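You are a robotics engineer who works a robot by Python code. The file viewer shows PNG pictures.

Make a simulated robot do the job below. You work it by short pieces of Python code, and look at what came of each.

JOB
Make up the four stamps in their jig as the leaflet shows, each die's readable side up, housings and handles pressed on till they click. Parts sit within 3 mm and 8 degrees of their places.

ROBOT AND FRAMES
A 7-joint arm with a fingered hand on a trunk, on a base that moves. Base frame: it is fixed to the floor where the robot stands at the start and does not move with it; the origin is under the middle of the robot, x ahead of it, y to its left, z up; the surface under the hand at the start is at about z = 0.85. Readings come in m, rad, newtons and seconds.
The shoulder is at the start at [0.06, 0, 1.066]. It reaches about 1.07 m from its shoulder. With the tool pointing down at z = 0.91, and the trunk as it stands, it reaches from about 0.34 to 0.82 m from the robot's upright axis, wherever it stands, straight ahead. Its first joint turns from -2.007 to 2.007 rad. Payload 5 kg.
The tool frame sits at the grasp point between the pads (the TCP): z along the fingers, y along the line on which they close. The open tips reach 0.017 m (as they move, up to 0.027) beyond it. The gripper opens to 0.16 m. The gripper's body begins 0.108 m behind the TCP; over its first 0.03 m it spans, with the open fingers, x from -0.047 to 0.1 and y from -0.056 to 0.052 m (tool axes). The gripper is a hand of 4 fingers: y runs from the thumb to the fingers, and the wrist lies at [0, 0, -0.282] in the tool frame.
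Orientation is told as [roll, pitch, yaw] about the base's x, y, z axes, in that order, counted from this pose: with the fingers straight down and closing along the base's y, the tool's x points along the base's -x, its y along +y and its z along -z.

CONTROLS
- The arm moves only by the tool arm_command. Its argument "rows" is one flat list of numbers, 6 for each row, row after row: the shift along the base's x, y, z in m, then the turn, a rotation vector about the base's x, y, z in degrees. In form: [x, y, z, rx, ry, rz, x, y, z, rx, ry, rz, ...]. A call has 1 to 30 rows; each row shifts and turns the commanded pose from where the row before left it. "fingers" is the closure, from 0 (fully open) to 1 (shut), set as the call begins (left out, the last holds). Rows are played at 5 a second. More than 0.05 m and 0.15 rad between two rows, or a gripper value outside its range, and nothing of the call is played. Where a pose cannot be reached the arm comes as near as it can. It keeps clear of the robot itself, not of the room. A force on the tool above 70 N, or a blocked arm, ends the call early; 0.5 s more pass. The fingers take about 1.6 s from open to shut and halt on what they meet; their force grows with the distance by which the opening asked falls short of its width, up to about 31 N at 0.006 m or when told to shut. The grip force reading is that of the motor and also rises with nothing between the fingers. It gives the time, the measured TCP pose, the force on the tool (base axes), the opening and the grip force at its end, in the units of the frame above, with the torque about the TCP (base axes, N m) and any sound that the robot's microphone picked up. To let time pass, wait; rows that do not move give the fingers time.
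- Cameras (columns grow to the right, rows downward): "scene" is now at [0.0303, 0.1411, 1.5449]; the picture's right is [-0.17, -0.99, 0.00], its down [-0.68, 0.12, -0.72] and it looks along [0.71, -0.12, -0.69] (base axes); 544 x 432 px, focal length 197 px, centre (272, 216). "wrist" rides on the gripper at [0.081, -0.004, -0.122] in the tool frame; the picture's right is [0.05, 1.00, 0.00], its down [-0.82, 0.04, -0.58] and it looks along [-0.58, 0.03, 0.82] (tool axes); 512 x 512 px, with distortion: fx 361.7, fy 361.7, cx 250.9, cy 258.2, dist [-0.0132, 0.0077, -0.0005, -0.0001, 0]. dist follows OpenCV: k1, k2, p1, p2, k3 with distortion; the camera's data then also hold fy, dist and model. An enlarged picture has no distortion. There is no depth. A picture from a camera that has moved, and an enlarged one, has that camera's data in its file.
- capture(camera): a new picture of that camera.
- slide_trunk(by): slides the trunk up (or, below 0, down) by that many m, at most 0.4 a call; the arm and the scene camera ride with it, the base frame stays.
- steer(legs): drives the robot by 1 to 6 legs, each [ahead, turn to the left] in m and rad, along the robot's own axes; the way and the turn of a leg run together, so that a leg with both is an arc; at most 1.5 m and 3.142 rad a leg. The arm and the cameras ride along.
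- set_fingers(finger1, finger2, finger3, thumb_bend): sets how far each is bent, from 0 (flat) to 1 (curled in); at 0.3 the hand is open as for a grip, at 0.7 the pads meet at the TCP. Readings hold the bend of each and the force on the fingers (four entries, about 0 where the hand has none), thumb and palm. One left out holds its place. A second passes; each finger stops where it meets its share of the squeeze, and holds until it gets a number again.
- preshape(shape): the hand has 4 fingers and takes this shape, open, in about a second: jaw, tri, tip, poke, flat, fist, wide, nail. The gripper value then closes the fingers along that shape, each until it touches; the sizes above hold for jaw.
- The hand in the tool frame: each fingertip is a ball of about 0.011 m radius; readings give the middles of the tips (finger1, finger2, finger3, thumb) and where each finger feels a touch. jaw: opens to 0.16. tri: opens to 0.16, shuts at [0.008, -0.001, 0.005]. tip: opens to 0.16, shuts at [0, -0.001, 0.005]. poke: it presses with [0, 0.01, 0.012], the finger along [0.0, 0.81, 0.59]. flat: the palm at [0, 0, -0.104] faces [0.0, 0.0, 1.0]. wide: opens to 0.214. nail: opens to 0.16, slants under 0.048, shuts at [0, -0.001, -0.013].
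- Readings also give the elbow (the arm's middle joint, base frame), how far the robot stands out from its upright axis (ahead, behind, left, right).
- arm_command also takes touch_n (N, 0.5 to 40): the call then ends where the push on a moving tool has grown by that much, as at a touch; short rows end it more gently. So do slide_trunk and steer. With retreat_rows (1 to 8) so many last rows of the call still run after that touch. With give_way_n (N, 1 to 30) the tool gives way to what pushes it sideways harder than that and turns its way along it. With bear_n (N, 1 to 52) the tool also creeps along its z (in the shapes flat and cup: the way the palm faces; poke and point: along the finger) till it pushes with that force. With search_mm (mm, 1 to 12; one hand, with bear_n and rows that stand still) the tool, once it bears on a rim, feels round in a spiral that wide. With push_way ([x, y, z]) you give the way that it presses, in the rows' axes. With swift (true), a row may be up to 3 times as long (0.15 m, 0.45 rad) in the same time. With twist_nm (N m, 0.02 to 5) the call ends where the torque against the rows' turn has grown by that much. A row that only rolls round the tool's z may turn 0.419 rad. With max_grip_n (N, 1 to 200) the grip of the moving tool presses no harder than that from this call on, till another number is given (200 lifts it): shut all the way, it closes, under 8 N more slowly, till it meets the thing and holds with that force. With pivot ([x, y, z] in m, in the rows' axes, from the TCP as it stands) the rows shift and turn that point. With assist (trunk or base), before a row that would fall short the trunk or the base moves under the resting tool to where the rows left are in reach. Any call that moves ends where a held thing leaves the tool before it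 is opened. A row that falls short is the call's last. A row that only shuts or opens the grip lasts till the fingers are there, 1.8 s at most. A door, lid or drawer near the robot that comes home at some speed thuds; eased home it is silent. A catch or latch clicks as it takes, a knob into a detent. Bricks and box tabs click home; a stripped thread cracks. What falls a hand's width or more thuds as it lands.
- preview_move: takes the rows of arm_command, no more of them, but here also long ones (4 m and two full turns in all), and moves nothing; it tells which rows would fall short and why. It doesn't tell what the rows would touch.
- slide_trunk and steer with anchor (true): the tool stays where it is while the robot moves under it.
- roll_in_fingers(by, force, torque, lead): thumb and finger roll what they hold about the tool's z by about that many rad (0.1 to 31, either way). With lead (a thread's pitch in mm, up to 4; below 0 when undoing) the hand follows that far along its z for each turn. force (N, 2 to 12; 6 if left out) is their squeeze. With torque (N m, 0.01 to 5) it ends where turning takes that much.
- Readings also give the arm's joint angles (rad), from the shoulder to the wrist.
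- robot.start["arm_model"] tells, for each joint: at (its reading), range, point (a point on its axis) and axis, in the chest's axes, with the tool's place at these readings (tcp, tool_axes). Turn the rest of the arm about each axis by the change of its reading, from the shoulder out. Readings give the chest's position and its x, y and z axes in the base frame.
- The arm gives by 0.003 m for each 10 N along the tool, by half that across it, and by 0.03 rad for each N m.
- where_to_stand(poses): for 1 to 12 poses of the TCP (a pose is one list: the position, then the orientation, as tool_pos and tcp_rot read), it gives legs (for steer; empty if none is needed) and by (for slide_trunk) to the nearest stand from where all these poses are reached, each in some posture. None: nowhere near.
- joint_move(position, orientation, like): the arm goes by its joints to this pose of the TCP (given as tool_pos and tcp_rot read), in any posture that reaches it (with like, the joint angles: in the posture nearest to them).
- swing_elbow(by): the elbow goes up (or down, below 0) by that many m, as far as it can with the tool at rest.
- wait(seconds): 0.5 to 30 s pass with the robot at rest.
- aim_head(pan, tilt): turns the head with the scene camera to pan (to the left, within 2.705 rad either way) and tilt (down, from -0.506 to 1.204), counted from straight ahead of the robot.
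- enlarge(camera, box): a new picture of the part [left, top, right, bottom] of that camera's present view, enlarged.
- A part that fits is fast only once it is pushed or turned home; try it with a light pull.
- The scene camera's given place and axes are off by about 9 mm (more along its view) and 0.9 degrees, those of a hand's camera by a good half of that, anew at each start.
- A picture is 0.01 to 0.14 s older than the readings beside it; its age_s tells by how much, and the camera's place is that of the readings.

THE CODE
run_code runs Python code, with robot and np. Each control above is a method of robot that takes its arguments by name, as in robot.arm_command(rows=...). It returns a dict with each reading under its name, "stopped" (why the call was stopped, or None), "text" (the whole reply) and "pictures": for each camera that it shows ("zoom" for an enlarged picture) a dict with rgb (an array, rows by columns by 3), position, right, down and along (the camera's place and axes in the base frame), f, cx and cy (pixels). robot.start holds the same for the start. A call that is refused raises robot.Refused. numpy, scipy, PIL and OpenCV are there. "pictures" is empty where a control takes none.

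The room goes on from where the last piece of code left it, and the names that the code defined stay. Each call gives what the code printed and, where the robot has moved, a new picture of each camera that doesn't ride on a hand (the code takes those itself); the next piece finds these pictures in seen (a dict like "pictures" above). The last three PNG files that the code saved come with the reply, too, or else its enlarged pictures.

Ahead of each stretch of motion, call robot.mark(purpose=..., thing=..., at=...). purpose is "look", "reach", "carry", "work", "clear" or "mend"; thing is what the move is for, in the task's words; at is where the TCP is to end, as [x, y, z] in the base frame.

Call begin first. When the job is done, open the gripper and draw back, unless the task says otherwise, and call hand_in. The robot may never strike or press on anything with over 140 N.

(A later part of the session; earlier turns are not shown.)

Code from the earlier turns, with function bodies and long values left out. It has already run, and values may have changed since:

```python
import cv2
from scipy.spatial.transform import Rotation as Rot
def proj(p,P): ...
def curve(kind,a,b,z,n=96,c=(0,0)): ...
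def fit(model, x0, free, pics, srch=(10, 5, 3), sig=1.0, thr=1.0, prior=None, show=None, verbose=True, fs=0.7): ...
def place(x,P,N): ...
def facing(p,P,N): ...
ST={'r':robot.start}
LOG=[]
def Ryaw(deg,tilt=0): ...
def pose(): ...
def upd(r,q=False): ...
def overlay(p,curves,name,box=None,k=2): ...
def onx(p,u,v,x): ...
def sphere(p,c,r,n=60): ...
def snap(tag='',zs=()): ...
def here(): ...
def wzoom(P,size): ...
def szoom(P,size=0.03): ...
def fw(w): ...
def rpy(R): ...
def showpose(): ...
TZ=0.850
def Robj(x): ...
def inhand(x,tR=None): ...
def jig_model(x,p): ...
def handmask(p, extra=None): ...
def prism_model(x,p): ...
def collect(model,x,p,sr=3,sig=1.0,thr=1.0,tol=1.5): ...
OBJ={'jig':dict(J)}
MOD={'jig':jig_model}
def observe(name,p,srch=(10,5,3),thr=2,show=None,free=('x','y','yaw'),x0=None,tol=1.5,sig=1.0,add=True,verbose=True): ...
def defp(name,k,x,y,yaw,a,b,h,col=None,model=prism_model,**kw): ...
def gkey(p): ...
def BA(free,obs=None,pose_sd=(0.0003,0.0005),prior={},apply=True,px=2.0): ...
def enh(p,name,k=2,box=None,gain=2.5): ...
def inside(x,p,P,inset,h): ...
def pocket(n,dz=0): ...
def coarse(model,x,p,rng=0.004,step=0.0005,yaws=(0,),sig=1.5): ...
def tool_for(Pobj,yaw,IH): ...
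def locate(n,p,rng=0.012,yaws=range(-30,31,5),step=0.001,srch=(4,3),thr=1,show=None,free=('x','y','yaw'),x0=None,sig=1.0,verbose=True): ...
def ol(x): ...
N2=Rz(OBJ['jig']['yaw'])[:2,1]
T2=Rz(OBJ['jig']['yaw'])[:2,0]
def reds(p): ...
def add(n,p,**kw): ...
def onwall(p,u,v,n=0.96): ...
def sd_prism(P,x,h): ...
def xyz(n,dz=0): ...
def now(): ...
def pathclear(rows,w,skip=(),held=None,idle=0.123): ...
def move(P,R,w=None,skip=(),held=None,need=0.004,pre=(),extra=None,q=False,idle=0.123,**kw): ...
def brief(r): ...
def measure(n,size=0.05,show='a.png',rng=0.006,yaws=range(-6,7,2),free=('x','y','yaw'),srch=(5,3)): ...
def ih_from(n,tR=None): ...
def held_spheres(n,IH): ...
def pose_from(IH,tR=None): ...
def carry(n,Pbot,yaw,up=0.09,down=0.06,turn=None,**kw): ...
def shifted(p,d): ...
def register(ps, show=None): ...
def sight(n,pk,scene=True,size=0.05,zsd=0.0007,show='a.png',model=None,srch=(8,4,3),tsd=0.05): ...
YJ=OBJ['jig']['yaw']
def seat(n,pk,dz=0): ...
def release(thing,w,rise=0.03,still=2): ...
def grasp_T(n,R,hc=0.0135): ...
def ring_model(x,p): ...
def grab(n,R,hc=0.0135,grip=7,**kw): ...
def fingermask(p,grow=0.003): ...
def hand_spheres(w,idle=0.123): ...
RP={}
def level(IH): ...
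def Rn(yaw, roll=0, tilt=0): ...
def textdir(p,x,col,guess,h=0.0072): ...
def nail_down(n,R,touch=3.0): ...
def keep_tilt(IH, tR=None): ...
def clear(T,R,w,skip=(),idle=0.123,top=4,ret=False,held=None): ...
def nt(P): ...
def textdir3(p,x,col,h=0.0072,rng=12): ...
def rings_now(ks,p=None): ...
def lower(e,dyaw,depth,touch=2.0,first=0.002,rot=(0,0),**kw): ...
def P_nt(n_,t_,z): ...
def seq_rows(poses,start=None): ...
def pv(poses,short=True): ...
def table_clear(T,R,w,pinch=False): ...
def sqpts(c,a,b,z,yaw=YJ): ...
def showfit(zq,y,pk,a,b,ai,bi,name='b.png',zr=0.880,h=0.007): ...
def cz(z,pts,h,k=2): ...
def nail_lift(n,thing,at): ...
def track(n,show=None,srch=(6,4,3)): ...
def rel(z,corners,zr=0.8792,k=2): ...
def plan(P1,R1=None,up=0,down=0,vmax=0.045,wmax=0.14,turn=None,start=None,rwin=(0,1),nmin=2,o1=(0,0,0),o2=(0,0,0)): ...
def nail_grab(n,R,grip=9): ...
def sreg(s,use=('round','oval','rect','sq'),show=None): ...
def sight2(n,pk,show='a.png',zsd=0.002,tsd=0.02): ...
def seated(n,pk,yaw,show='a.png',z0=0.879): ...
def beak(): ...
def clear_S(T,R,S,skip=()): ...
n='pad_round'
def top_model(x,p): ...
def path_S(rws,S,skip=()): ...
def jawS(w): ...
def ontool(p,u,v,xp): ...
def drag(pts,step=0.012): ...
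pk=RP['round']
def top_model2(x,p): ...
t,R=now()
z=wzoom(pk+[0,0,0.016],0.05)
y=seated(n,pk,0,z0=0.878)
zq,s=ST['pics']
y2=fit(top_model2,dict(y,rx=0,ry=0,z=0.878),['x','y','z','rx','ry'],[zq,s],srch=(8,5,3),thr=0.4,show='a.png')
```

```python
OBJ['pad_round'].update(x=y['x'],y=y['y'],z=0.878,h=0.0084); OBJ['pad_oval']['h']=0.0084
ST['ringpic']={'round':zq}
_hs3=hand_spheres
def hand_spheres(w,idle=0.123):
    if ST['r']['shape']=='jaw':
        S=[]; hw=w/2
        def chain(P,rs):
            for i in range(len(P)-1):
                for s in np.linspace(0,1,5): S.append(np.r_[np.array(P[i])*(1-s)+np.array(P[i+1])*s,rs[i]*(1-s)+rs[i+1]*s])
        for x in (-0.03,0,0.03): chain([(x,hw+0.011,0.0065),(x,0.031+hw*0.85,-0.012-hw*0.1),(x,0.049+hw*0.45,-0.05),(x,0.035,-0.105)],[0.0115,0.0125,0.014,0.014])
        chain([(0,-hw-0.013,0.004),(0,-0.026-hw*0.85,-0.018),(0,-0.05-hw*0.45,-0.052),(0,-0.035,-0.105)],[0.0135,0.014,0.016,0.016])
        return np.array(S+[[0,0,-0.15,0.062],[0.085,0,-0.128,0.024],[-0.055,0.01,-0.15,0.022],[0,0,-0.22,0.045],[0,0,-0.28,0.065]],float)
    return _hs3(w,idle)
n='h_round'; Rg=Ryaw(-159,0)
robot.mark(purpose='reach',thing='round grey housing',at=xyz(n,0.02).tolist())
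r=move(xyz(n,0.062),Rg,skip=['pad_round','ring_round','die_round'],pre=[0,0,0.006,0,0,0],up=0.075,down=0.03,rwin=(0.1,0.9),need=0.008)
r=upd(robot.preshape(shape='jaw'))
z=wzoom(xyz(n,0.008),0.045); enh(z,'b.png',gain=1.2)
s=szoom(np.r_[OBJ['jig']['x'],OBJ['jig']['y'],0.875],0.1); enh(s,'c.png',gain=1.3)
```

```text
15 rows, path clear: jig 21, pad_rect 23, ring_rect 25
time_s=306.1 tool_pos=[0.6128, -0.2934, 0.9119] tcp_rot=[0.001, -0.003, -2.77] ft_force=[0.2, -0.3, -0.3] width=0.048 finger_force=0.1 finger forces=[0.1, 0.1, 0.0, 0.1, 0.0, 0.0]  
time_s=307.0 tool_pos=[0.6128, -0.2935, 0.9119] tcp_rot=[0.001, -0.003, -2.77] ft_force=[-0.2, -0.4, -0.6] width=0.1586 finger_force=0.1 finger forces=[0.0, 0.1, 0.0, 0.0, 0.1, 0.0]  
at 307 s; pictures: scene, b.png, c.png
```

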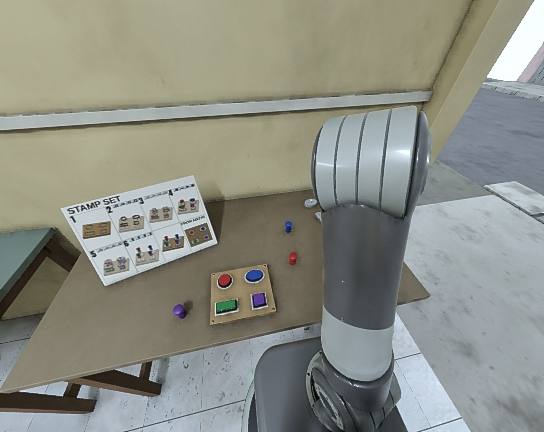

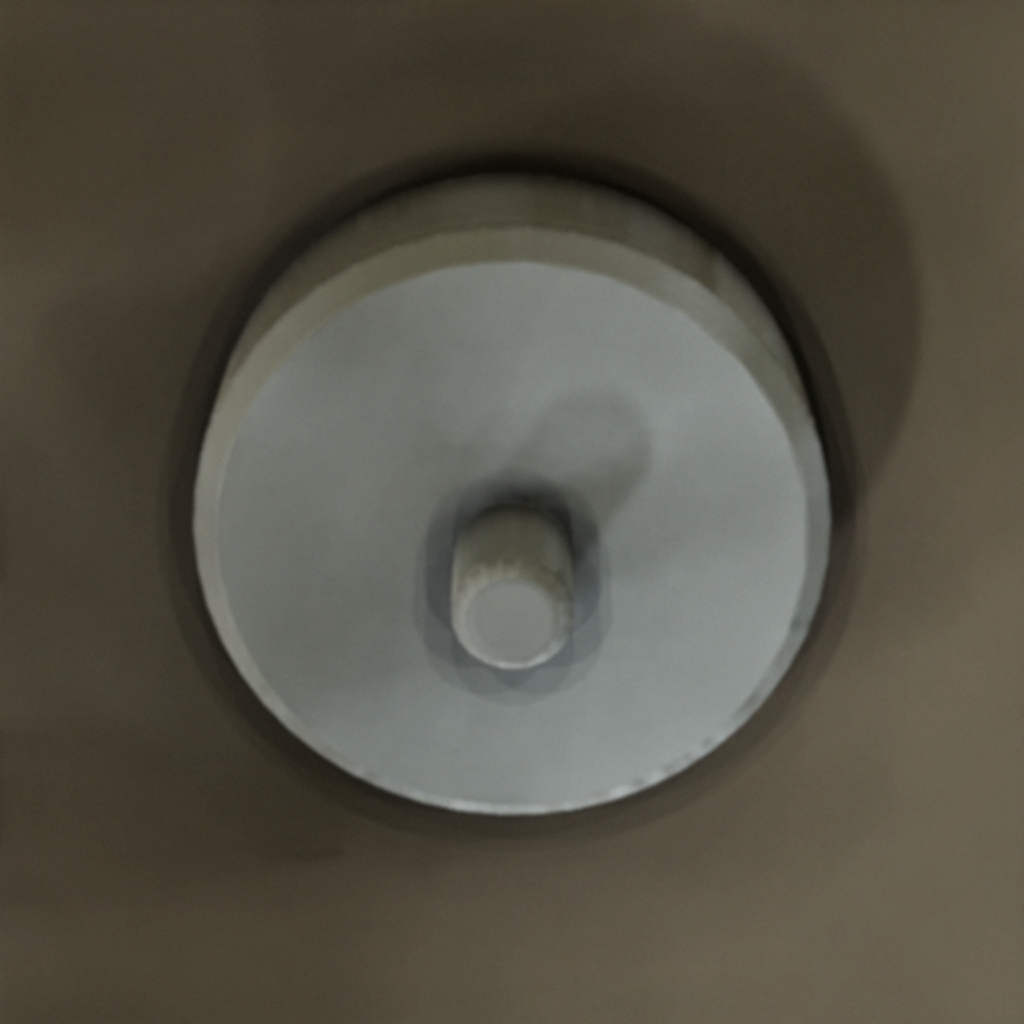

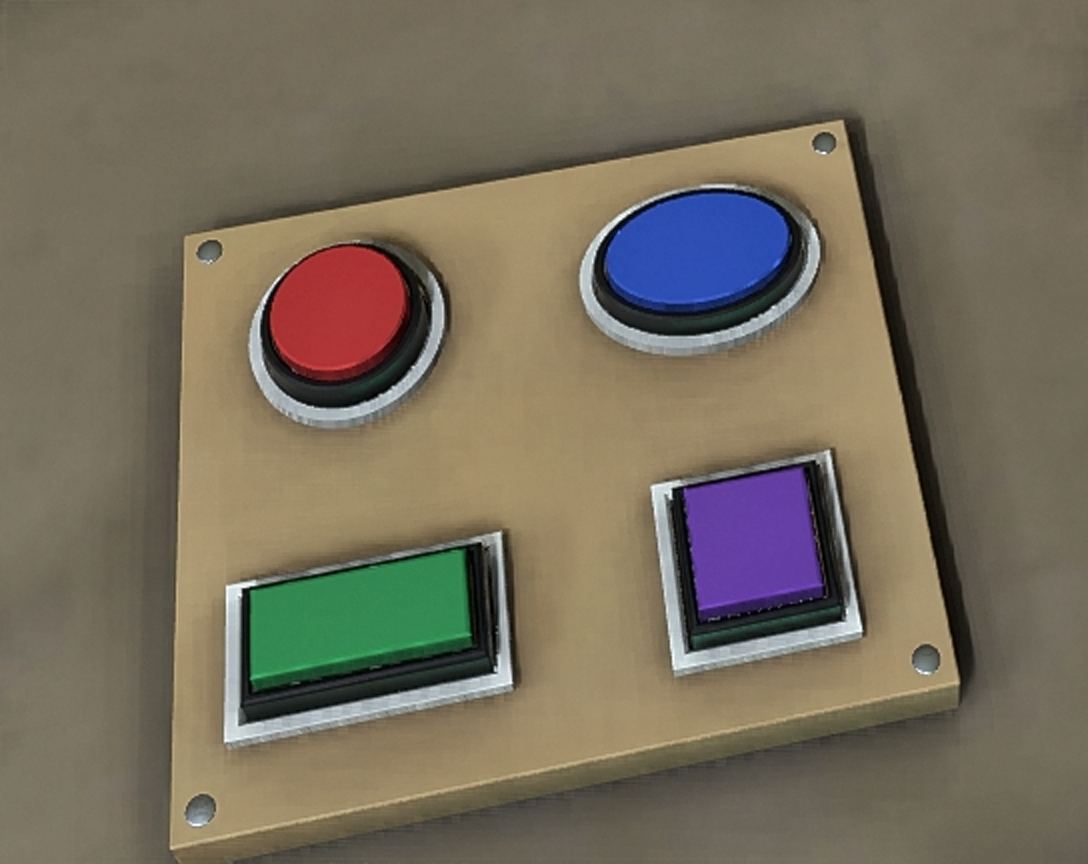

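```python
def housing_model(x,p):
    k,a,b,h,c=x['k'],x['a'],x['b'],x['h'],x['c']; m=64
    Pt,N=place(x,*curve(k,a,b,h,m)); Pb,_=place(x,*curve(k,a,b,0,m)); f=facing(p,Pt,N)
    Pf,Nf=place(x,*curve(k,a-c,b-c,h+c,m))
    out=[(Pt,N,x.get('sg',-1),f<0.0),(Pb,N,x.get('sb',-1),(f>0.2)&x.get('bot',True)),(Pf,Nf,-1,f>0.15)]
    if x.get('peg'):
        Pp,Np=place(x,*curve('e',x['pr'],x['pr'],h+c+x['ph']-0.001,24)); out.append((Pp,Np,0,facing(p,Pp,Np)<0))
    return out
x0=dict(OBJ[n],c=0.002,h=0.013)
x0=coarse(housing_model,x0,z,0.004,0.0005,(0,))
def tie(model):
    return lambda x,p: model(dict(x,b=x['a']),p)
y=fit(tie(housing_model),x0,['x','y','a','h','c'],[z],srch=(6,4,3),thr=0.7,show='a.png')
c=np.array([y['x'],y['y']]); print(cz(z,[(452,605),(573,605)],0.874),cz(z,[(513,669)],0.874),cz(z,[(513,503)],0.865),c)
```

```text
{'x': 0.612, 'y': -0.2954, 'a': 0.0273, 'h': 0.0133, 'c': 0.0021} n 69 med 0.14 inl 0.99
[[ 0.60973244 -0.29094935  0.874     ]
 [ 0.61372942 -0.300052    0.874     ]] [[ 0.60630855 -0.29789637  0.874     ]] [[ 0.61629178 -0.29355056  0.865     ]] [ 0.61195207 -0.29536328]
at 307 s; pictures: a.png
```

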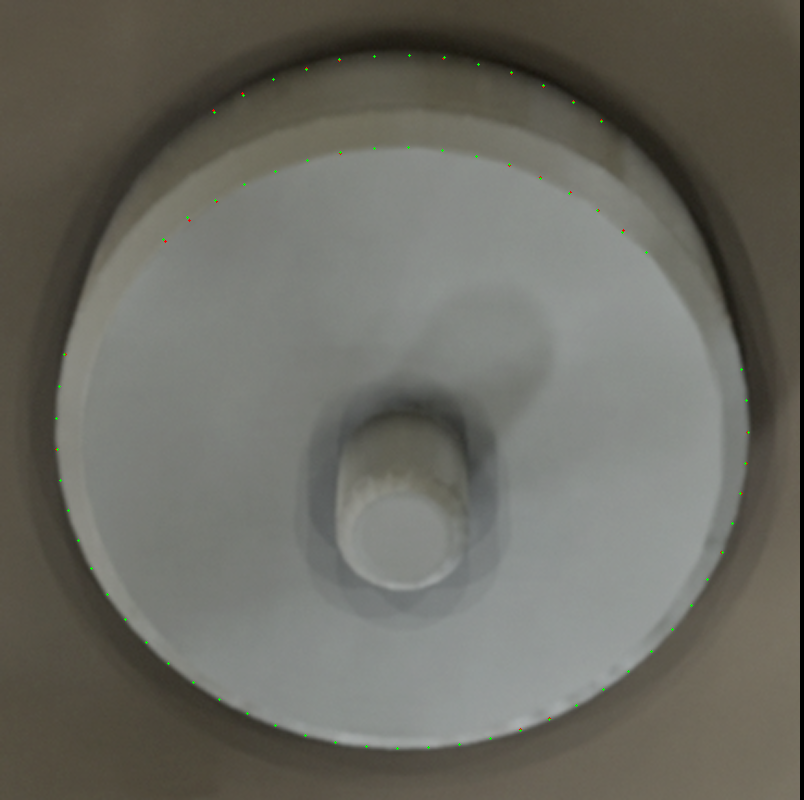

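```python
OBJ[n]=dict(y,b=y['a']); MOD[n]=housing_model
for nm in ('h_rect','h_sq','h_oval'): OBJ[nm].update(c=0.0021,h=0.0133); MOD[nm]=housing_model
def ring_out(x,p):
    Pt,N=place(x,*curve(x['k'],x['a'],x['b'],0.0132,96)); f=facing(p,Pt,N)
    Pb,_=place(x,*curve(x['k'],x['a'],x['b'],0.0056,96))
    return [(Pt,N,1,(f<0.0)&(f>x.get('fmin',-0.3))),(Pb,N,1,(f>0.1))]
DIM={'round':(0.0235,0.0235),'oval':(0.0315,0.0215),'rect':(0.0325,0.0155),'sq':(0.0205,0.0205)}
sj=sreg(s); RING={}
for k_ in DIM:
    s1=sreg(szoom(RP[k_]+[0,0,0.012],0.02)) if False else sj
    g=dict(OBJ['ring_'+k_],a=DIM[k_][0],b=DIM[k_][1],z=0.8665,yaw=YJ)
    yy=fit(ring_out,g,['x','y'],[s1],srch=(3,2),thr=2,verbose=False,show='a.png' if k_=='round' else 'b.png' if k_=='rect' else None)
    x1=dict(OBJ['pad_'+k_],z=0.878,h=0.0074,rx=0,ry=0); pp=fit(MOD['pad_'+k_],x1,['x','y'],[s1],srch=(4,3),thr=1,verbose=False)
    f=lambda q:((np.array([q['x'],q['y']])-pocket(k_)[:2])@np.array([N2,T2]).T*1000).round(2)
    print(k_,'ring n,t',f(yy),yy['_n'],round(yy['_med'],2),'pad',f(pp),'RP',f(dict(x=RP[k_][0],y=RP[k_][1]))); RING[k_]=np.array([yy['x'],yy['y'],0.8665])
```

```text
scene register mm [-0.   0.1  0. ] n 331 med 0.18
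round ring n,t [-1.64  0.38] 52 0.57 pad [ 0.36 -0.39] RP [ 0.35 -0.09]
oval ring n,t [-1.7   0.12] 55 0.45 pad [-1.1   0.26] RP [0.52 0.09]
Traceback (most recent call last):
  File "code168", line 13, in <module>
    yy=fit(ring_out,g,['x','y'],[s1],srch=(3,2),thr=2,verbose=False,show='a.png' if k_=='round' else 'b.png' if k_=='rect' else None)
  File "code10", line 66, in fit
    im=cv2.resize((255*(p['rgb'][lo[1]:hi[1],lo[0]:hi[0]]/255.)**0.7).astype(np.uint8),None,fx=k,fy=k,interpolation=cv2.INTER_CUBIC)
cv2.error: OpenCV(4.12.0) /io/opencv/modules/imgproc/src/resize.cpp:4208: error: (-215:Assertion failed) !ssize.empty() in function 'resize'
at 307 s; pictures: a.png
```

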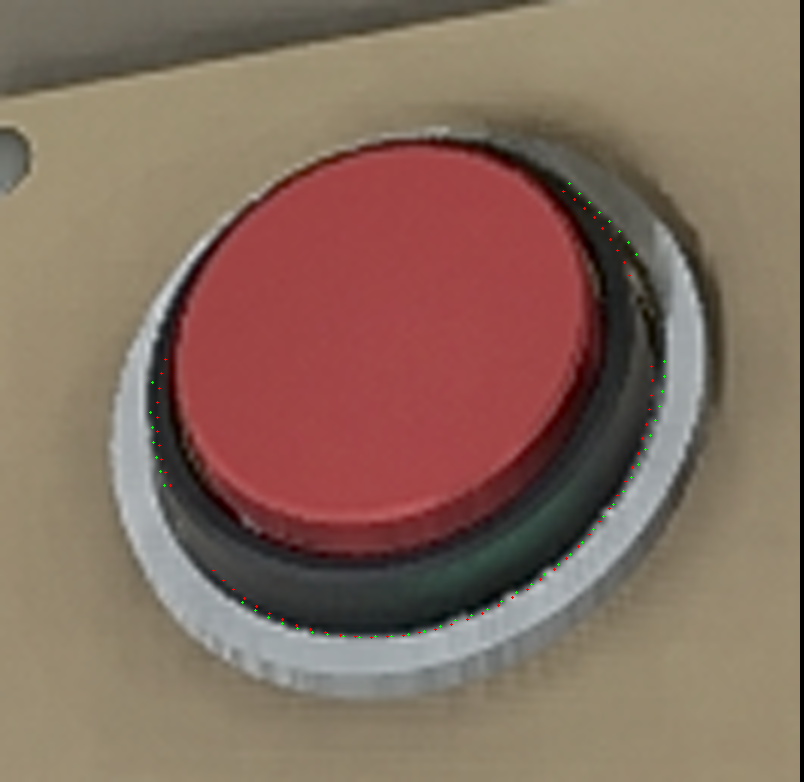

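```python
for k_ in DIM:
    x1=dict(OBJ['pad_'+k_],z=0.878,h=0.0074,rx=0,ry=0); pp=fit(MOD['pad_'+k_],x1,['x','y'],[sj],srch=(4,3),thr=1,verbose=False)
    d=np.array([pp['x'],pp['y']])-pocket(k_)[:2]; RING[k_]=pocket(k_)+np.r_[d*0.55,0]; print(k_,'pad n,t',(np.array([d@N2,d@T2])*1000).round(2))
T=xyz(n,0.0142+0.006)
r=move(T+[0,0,0.012],Rg,w=0.068,skip=[n],vmax=0.006,need=0.004)
print(r['fingertips'])
z=fingermask(wzoom(xyz(n,0.008),0.05)); y=fit(tie(housing_model),OBJ[n],['x','y'],[z],srch=(8,4,3),thr=0.7,show='a.png'); t,_=here(); t2,_=pose(); y['x']+=(t2[0]-t[0])/2; y['y']+=(t2[1]-t[1])/2
print((np.array([y['x'],y['y']])-xyz(n)[:2])*1000); OBJ[n]=y; enh(ST['snap'],'b.png',gain=1.3)
```

```text
round pad n,t [ 0.36 -0.39]
oval pad n,t [-1.1   0.26]
rect pad n,t [ 1.01 -0.05]
sq pad n,t [0.61 0.05]
8 rows, path clear: handle green 66, handle red 136, h_rect 176
time_s=309.1 tool_pos=[0.6116, -0.295, 0.8816] tcp_rot=[0.002, 0.0, -2.778] ft_force=[-0.1, -0.3, 1.0] width=0.0709 finger_force=2.6 finger forces=[0.1, 0.0, 0.1, 0.1, 0.0, 0.0]  
[[0.0299, 0.0448, 0.0073], [-0.0006, 0.0443, 0.0069], [-0.0304, 0.0439, 0.007], [-0.0004, -0.0502, 0.0057]]
{'x': 0.6111, 'y': -0.2948} n 71 med 0.17 inl 0.96
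[-0.52978596  0.48827999]
at 309 s; pictures: scene, a.png, b.png
```

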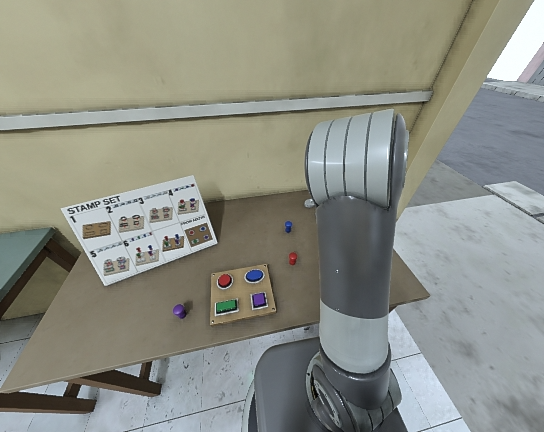

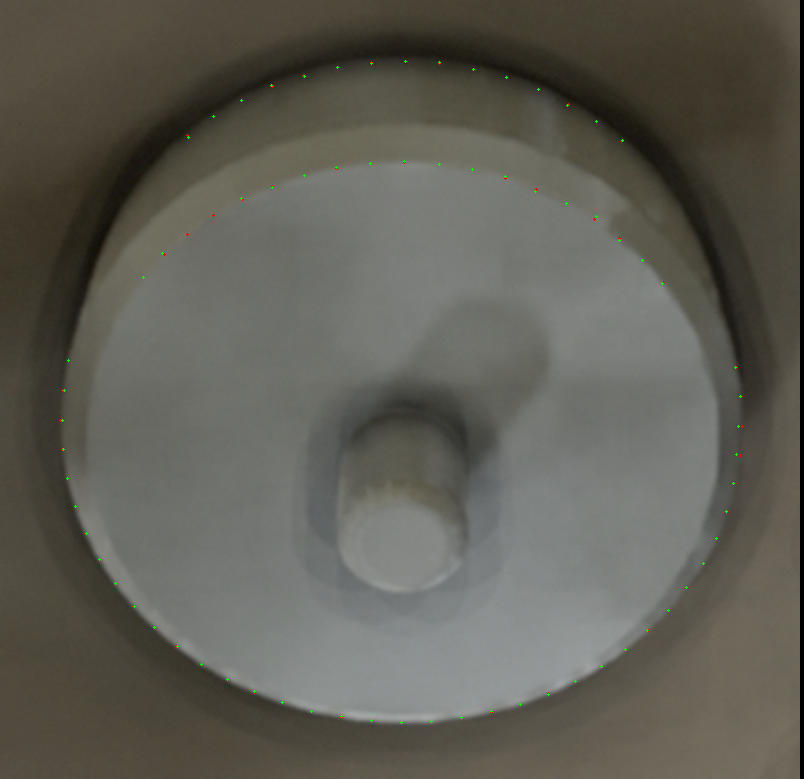

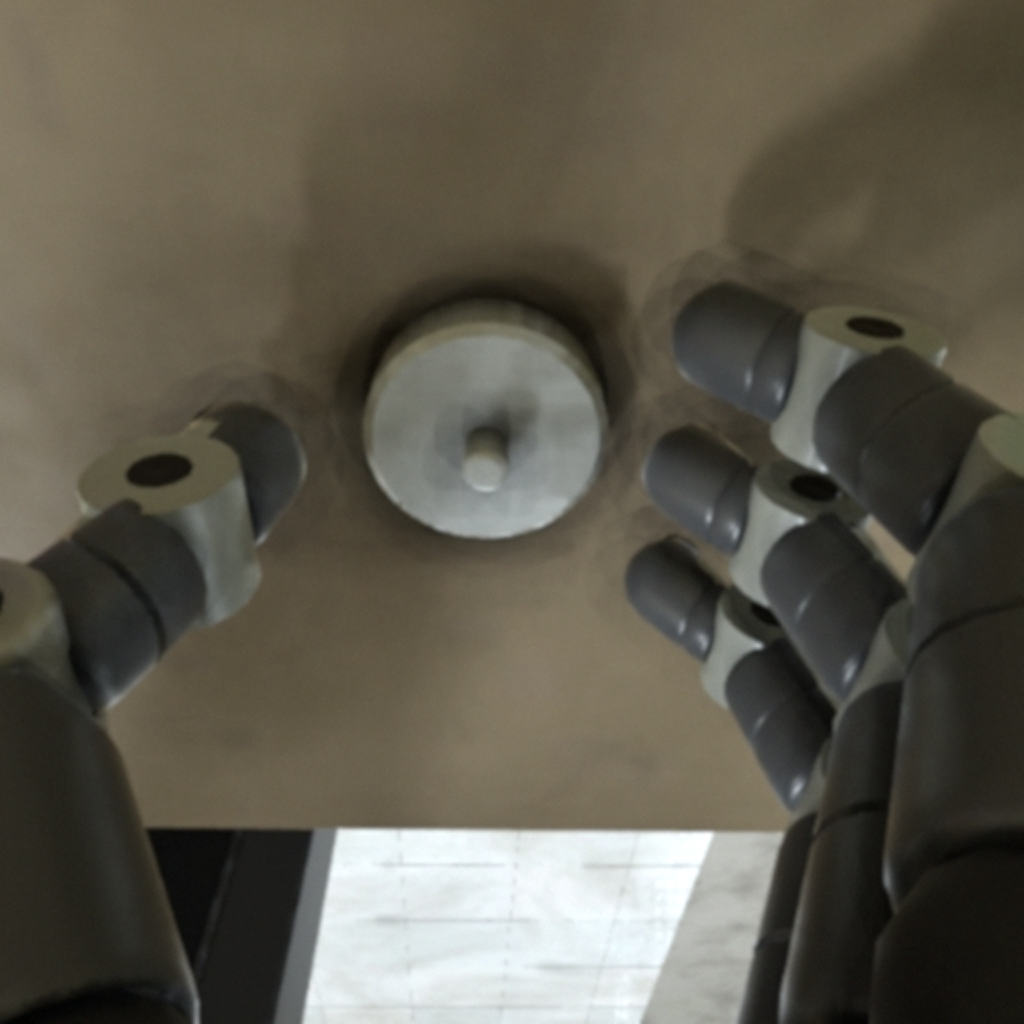

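```python
def jaw_grab(n,R,zt=0.0203,grip=15,yoff=0.0015):
    t,Ra=now(); T=np.r_[xyz(n)[:2],TZ+zt]+R@[0,yoff,0]; e=T-t; rv=np.degrees(Rot.from_matrix(R@Ra.T).as_rotvec())
    rows=[e[0]*0.7,e[1]*0.7,e[2]*0.35,*(rv*0.7), e[0]*0.3,e[1]*0.3,e[2]*0.45,*(rv*0.3), 0,0,e[2]*0.2,0,0,0]
    r=upd(robot.arm_command(rows=[float(a) for a in rows])); print('err mm',((now()[0]-T)*1000).round(1))
    r=upd(robot.arm_command(rows=[0]*18,fingers=1.0,max_grip_n=grip)); print(r['fingertips'])
    ST['IH']=ih_from(n); return r
def htrack(n,show='a.png',srch=(6,4,3),zsd=0.0004):
    o,Ro=ST['IH']; x0=dict(OBJ[n],**pose_from((o,Ro),here())); z=fingermask(wzoom([x0['x'],x0['y'],x0['z']+0.008],OBJ[n]['a']+0.018),0.002)
    rnd=x0['k']=='e' and abs(x0['a']-x0['b'])<0.001
    x1=coarse(MOD[n],x0,z,0.004,0.0005,(0,) if rnd else (-4,-2,0,2,4))
    y=fit(MOD[n],x1,['x','y','z','rx','ry']+([] if rnd else ['yaw']),[z],srch=srch,thr=0.7,show=show,prior={'z':(x0['z'],zsd),'rx':(x0['rx'],0.015),'ry':(x0['ry'],0.015)}); ST['IH']=inhand(y); ST['z']=z; return y
r=jaw_grab(n,Rg); y=htrack(n); enh(ST['snap'],'b.png',gain=1.3)
```

```text
time_s=310.2 tool_pos=[0.6135, -0.2955, 0.8696] tcp_rot=[-0.008, 0.003, -2.771] ft_force=[0.1, -0.3, -0.6] width=0.0691 finger_force=0.0 finger forces=[0.0, 0.0, 0.0, 0.1, 0.1, 0.0]  
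err mm [ 1.6 -0.1 -0.1]
time_s=311.9 tool_pos=[0.6134, -0.2951, 0.8695] tcp_rot=[-0.008, 0.005, -2.771] ft_force=[-0.7, 0.3, 0.2] width=0.0423 finger_force=0.1 finger forces=[0.0, 0.5, 0.2, 0.0, 0.7, 0.0]  
   > mean force: [0.04, 0.0, 0.13]
   > touch: [-, [0.0007, 0.027, 0.0071], -, [0.001, -0.0282, 0.0059]]
[[0.0297, 0.0226, 0.0056], [0.0002, 0.0351, 0.0074], [-0.0299, 0.0196, 0.0066], [0.0001, -0.0391, 0.0031]]
{'x': 0.6139, 'y': -0.2963, 'z': 0.8508, 'rx': 0.0132, 'ry': 0.0027} n 48 med 0.17 inl 0.9
in hand [ 0.4 -0.3 20. ] rot [  0.3   0.2 158.7]
at 312 s; pictures: scene, a.png, b.png
```

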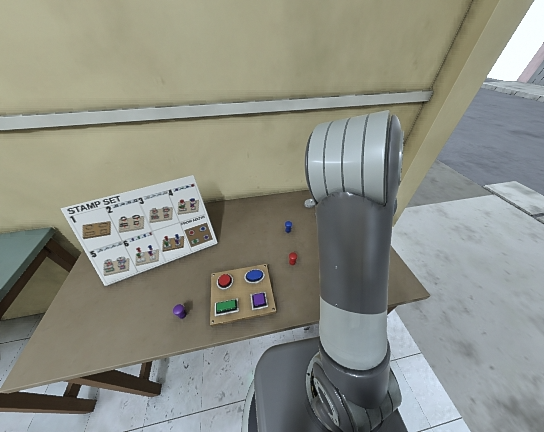

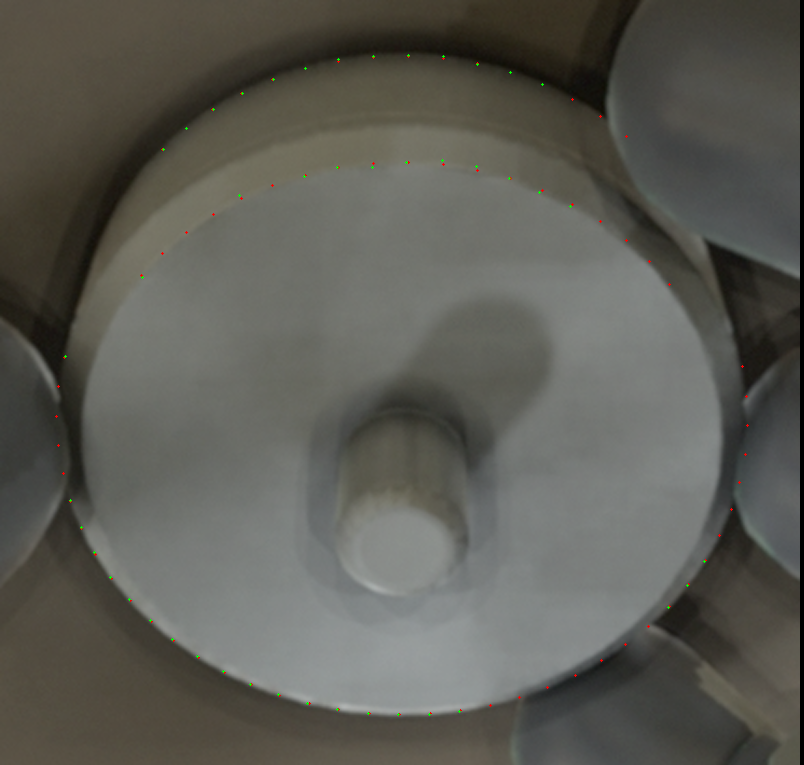

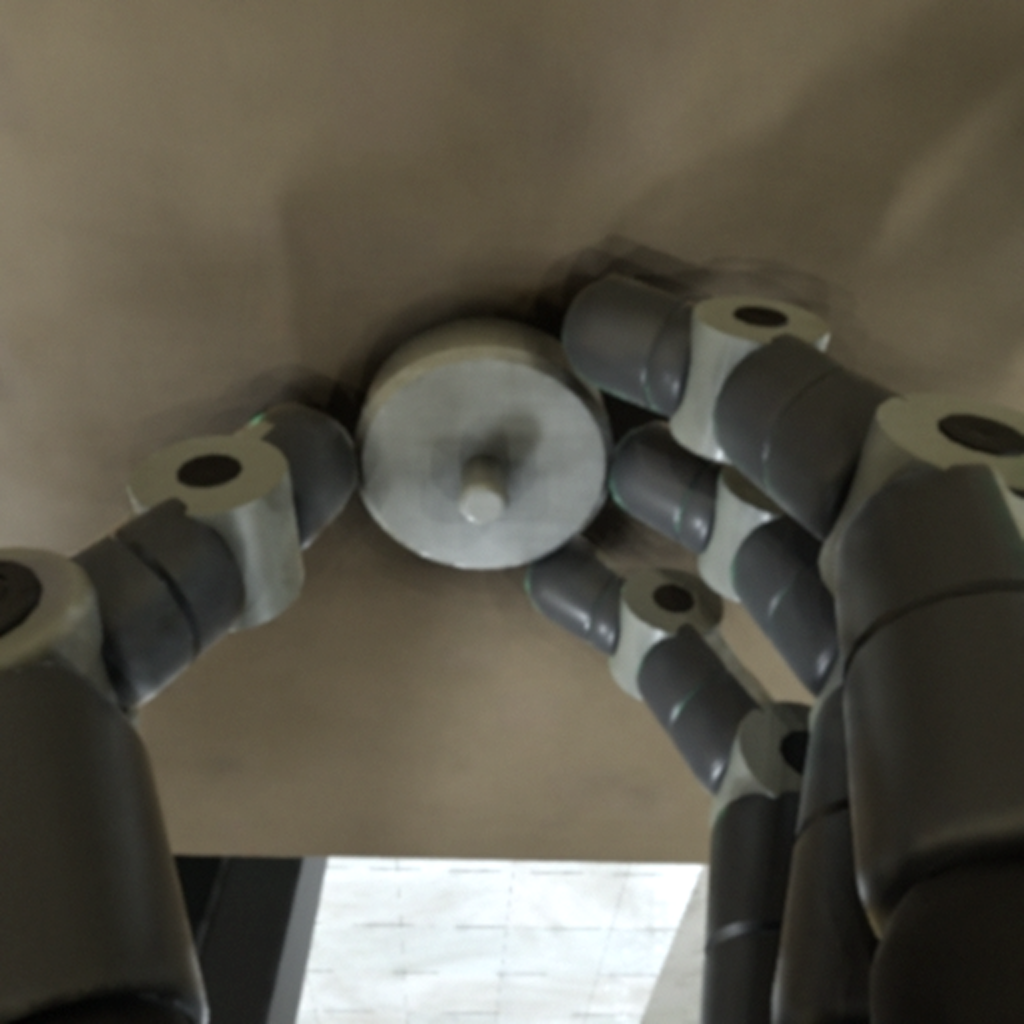

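```python
r=upd(robot.arm_command(rows=[0]*18)); print(r['fingertips'])
if r['finger_force']>5:
    robot.mark(purpose='carry',thing='round grey housing',at=[float(RING['round'][0]),float(RING['round'][1]),0.897])
    r=upd(robot.arm_command(rows=[0,0,0.002,0,0,0, 0,0,0.005,0,0,0, 0,0,0.007,0,0,0])); print(r['fingertips'])
y=htrack(n); enh(ST['snap'],'b.png',gain=1.3)
```

```text
time_s=313.0 tool_pos=[0.6134, -0.2951, 0.8696] tcp_rot=[-0.006, 0.004, -2.771] ft_force=[0.2, -0.5, 0.3] width=0.0356 finger_force=10.2 finger forces=[1.4, 4.8, 1.9, 0.1, 7.7, 0.0]  
   > mean force: [0.25, -0.1, -0.12]
   > touch: [[0.0247, 0.0118, 0.0062], [0.0, 0.0259, 0.0068], [-0.0249, 0.01, 0.0084], [0.0018, -0.0272, 0.0059]]
[[0.0299, 0.016, 0.0054], [-0.0002, 0.035, 0.0075], [-0.0305, 0.0127, 0.006], [-0.0004, -0.0372, 0.0038]]
time_s=314.0 tool_pos=[0.6125, -0.2958, 0.8832] tcp_rot=[-0.006, 0.004, -2.771] ft_force=[-0.1, 0.1, 0.2] width=0.0359 finger_force=10.0 finger forces=[1.4, 5.4, 1.7, 0.0, 8.1, 0.1]  
   > touch: [[0.0254, 0.0119, 0.0063], [0.0005, 0.0268, 0.0077], [-0.0245, 0.0105, 0.0081], [0.0017, -0.0277, 0.0057]]
[[0.0299, 0.016, 0.0054], [-0.0002, 0.035, 0.0075], [-0.0305, 0.0127, 0.006], [-0.0004, -0.0372, 0.0038]]
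{'x': 0.6138, 'y': -0.2957, 'z': 0.8631, 'rx': 0.0013, 'ry': 0.0045} n 32 med 0.11 inl 1.0
in hand [ 1.  -0.  19.9] rot [ -0.3   0.3 158.7]
at 314 s; pictures: scene, a.png, b.png
```

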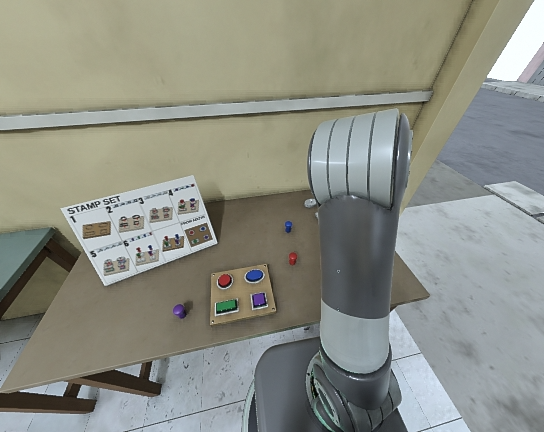

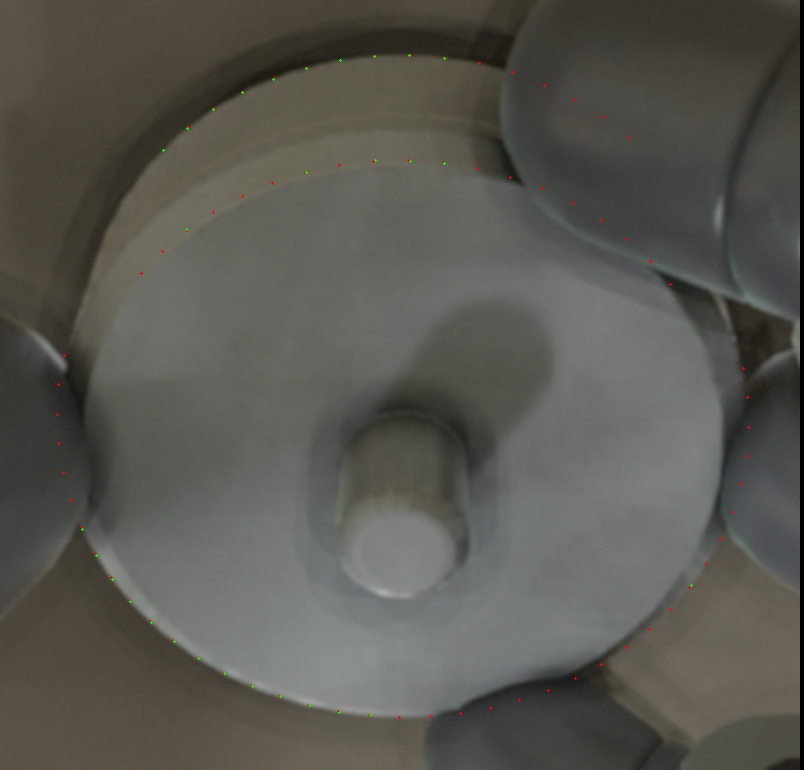

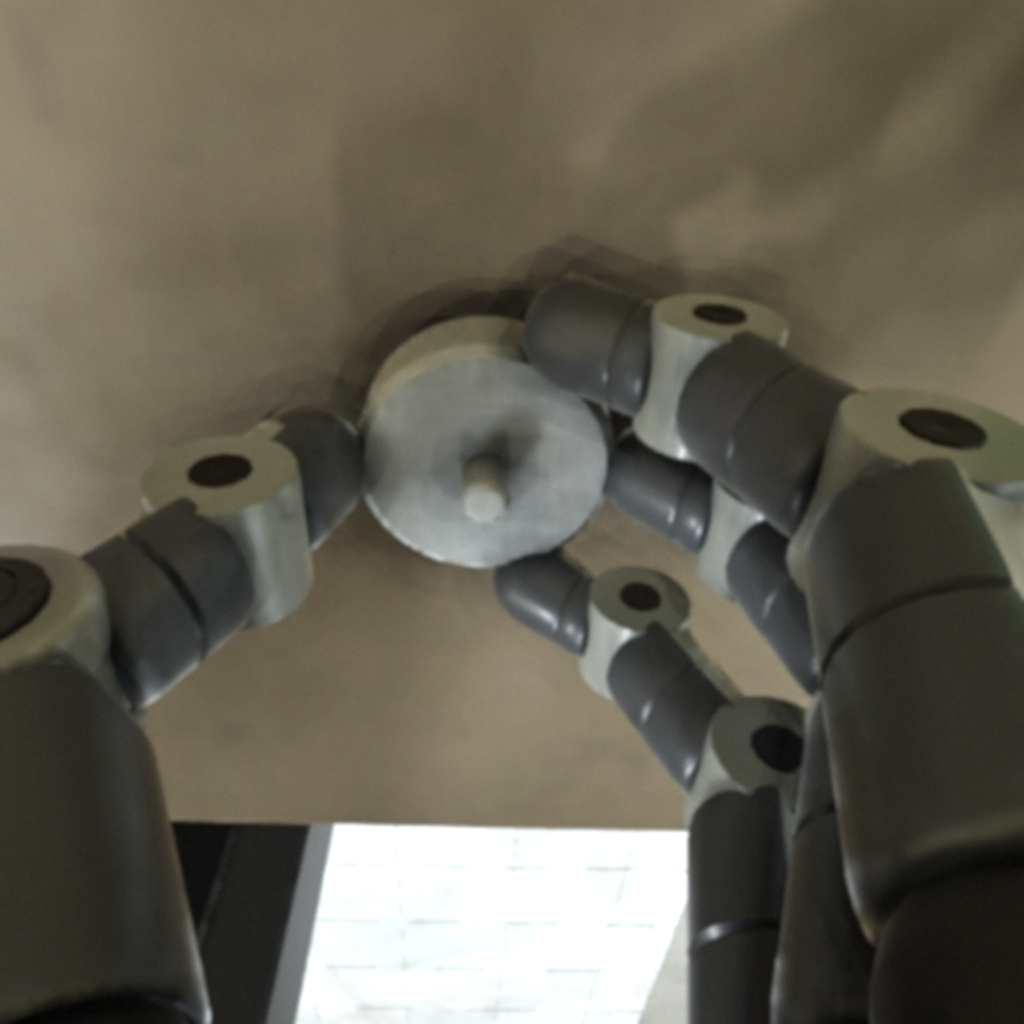

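```python
IH=ST['IH']; pk=RING['round']
R=Ryaw(-159,0); T=np.r_[pk[:2],0.892]-R@IH[0]
r=move(T,R,skip=[n],held=held_spheres(n,IH),up=0.08,down=0.045,vmax=0.04,need=0.003)
print(r['fingertips'])
def hsight(n,pk,show='a.png',tsd=0.01,scene=True,use=None):
    IH=ST['IH']; x0=dict(OBJ[n],**pose_from(IH)); c=np.array([x0['x'],x0['y'],x0['z']+0.006])
    z=fingermask(wzoom(c,0.058)); full=fingermask(ST['snap'])
    for q in (z,full):   # hide what the housing covers from the jig fit
        q['mask0']=q['mask'].copy(); m=q['mask'].astype(np.uint8)
        U=np.r_[proj(q,place(x0,*curve(x0['k'],x0['a']+0.0015,x0['b']+0.0015,0,48))[0]),proj(q,place(x0,*curve(x0['k'],x0['a']+0.0015,x0['b']+0.0015,0.015,48))[0])]
        cv2.fillConvexPoly(m,cv2.convexHull(U.astype(np.int32)),0); q['mask']=m>0
    d=register([z,full],show=None); z['mask']=z['mask0']; zq=shifted(z,d); t,R=here(); t=t+d
    x0=dict(OBJ[n],**pose_from(IH,(t,R)),sg=0,sb=0); rnd=x0['k']=='e' and abs(x0['a']-x0['b'])<0.001
    fr=['x','y','z','rx','ry']+([] if rnd else ['yaw']); pr={'z':(x0['z'],0.0001),'rx':(x0['rx'],tsd/5),'ry':(x0['ry'],tsd/5)}
    y=fit(MOD[n],x0,fr,[zq],srch=(6,4,3),thr=0.7,prior=pr,show=None if scene else show); e=pk[:2]-[y['x'],y['y']]; pics=[zq]
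    print('wrist n,t',round(e@N2*1000,2),round(e@T2*1000,2),'bottom',round(y['z'],4))
    if scene:
        s=szoom(c,0.025); s['reading']=LOG[-1]; fingermask(s); s=sreg(s); pics.append(s)
        y=fit(MOD[n],y,['x','y','z']+([] if rnd else ['yaw']),pics,srch=(4,3),thr=0.7,show=show); e=pk[:2]-[y['x'],y['y']]
        print('stereo n,t',round(e@N2*1000,2),round(e@T2*1000,2),'bottom',round(y['z'],4))
    dyaw=(YJ-y['yaw']+np.pi/4)%(np.pi/2)-np.pi/4
    print('dyaw',round(np.degrees(dyaw),2),'tilt',np.degrees([y['rx'],y['ry']]).round(1)); ST['pics']=pics; ST['y']=y; ST['tR']=(t,R)
    return e,dyaw,y
ST['use']=['round']
e,dyaw,y=hsight(n,pk); zq=ST['pics'][0]
g=dict(OBJ['ring_round'],x=pk[0],y=pk[1],z=0.8665)
overlay(zq,[place(g,*curve('e',0.0235,0.0235,0.0132,96))[0],place(dict(g,x=pocket('round')[0],y=pocket('round')[1]),*curve('e',0.0291,0.0291,0.0056,96))[0]],'c.png')
```

```text
15 rows, path clear: pad_round 6, ring_round 11, die_round 17
time_s=317.5 tool_pos=[0.4399, 0.1601, 0.912] tcp_rot=[0.005, 0.002, -2.776] ft_force=[-0.1, 0.0, 0.7] width=0.0359 finger_force=10.5 finger forces=[3.1, 6.5, 1.7, 0.0, 9.9, 0.0]  
   > touch: [[0.0256, 0.0124, 0.0095], [-0.0004, 0.0283, 0.006], [-0.0247, 0.0099, 0.0066], [0.0016, -0.0269, 0.0056]]
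[[0.0299, 0.016, 0.0054], [-0.0008, 0.0362, 0.0056], [-0.0301, 0.0131, 0.0065], [-0.0007, -0.036, 0.0042]]
register mm [-1.7  0.5  0. ] n 102 med 0.41 | read-cam [-0.5  0.7  0. ]
{'x': 0.4402, 'y': 0.1598, 'z': 0.8921, 'rx': -0.0078, 'ry': -0.0164} n 39 med 0.39 inl 0.92
wrist n,t 1.38 0.11 bottom 0.8921
scene register mm [0.1 0.3 0. ] n 136 med 0.37
{'x': 0.4406, 'y': 0.1597, 'z': 0.8926} n 59 med 0.29 inl 0.86
stereo n,t 1.09 -0.1 bottom 0.8926
dyaw 21.52 tilt [-0.4 -0.9]
at 317 s; pictures: scene, a.png, c.png
```

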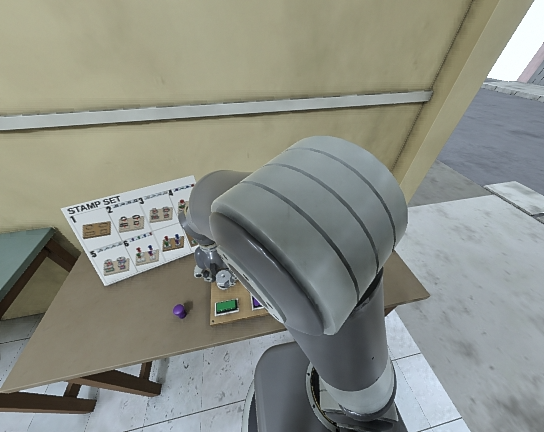

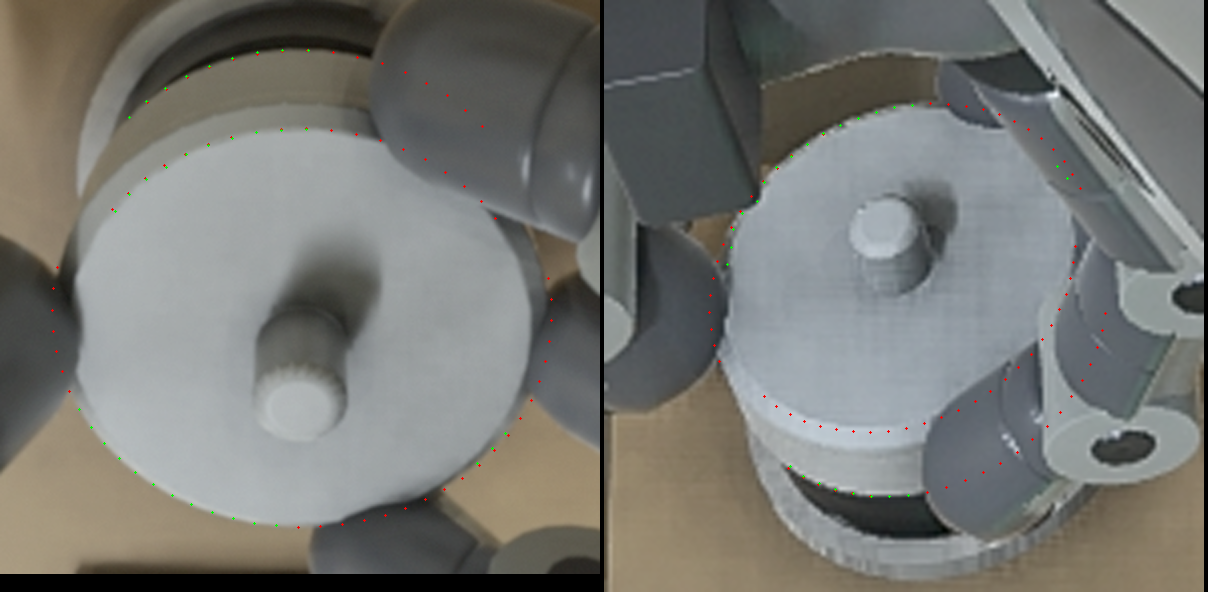

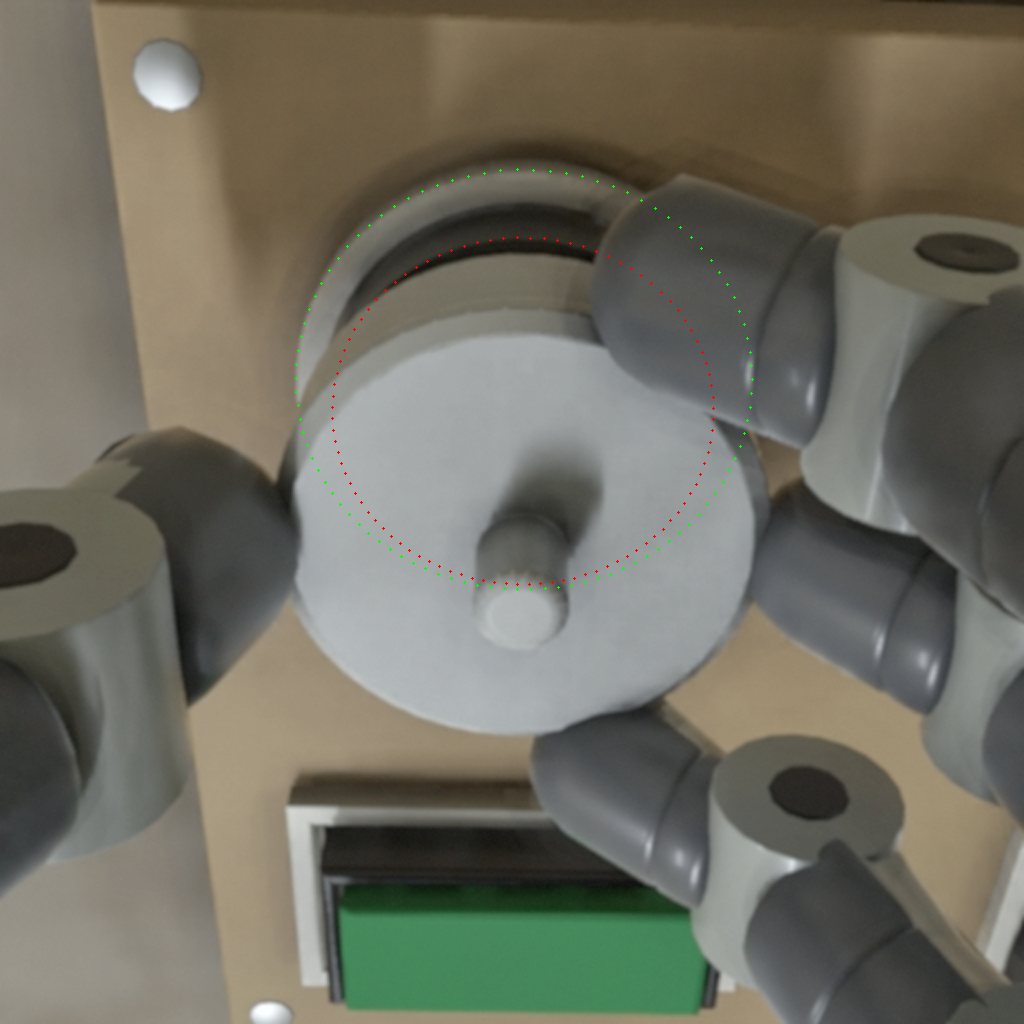

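```python
ST['IH']=inhand(y,ST['tR'])
r=lower(e,0.0,0.0103,touch=3.5)
e,dyaw,y=hsight(n,pk); enh(ST['pics'][0],'c.png',gain=1.2)
```

```text
in hand [ 1.6  0.7 19.4] rot [ -0.3  -0.6 158.7]
time_s=318.8 tool_pos=[0.4409, 0.1599, 0.902] tcp_rot=[0.005, 0.004, -2.776] ft_force=[-0.8, -0.1, -1.0] width=0.0356 finger_force=10.2 finger forces=[2.7, 6.2, 1.8, 0.0, 9.1, 0.0]  
   > touch: [[0.0252, 0.0133, 0.0086], [0.0, 0.0268, 0.0064], [-0.0244, 0.0105, 0.0067], [0.0015, -0.0271, 0.0068]]
part at {'x': 0.444, 'y': 0.1597, 'z': 0.883, 'yaw': -0.0098, 'rx': -0.0076, 'ry': -0.0171}
register mm [-2.9 -0.  -0.4] n 92 med 0.28 | read-cam [-2.4  0.2 -0.8]
{'x': 0.4424, 'y': 0.1597, 'z': 0.883, 'rx': -0.007, 'ry': -0.0232} n 40 med 0.19 inl 0.9
wrist n,t -0.59 -0.85 bottom 0.883
scene register mm [-0.   0.1  0. ] n 113 med 0.24
{'x': 0.442, 'y': 0.1597, 'z': 0.8823} n 60 med 0.37 inl 0.92
stereo n,t -0.21 -0.66 bottom 0.8823
dyaw 21.65 tilt [-0.4 -1.3]
at 319 s; pictures: scene, a.png, c.png
```

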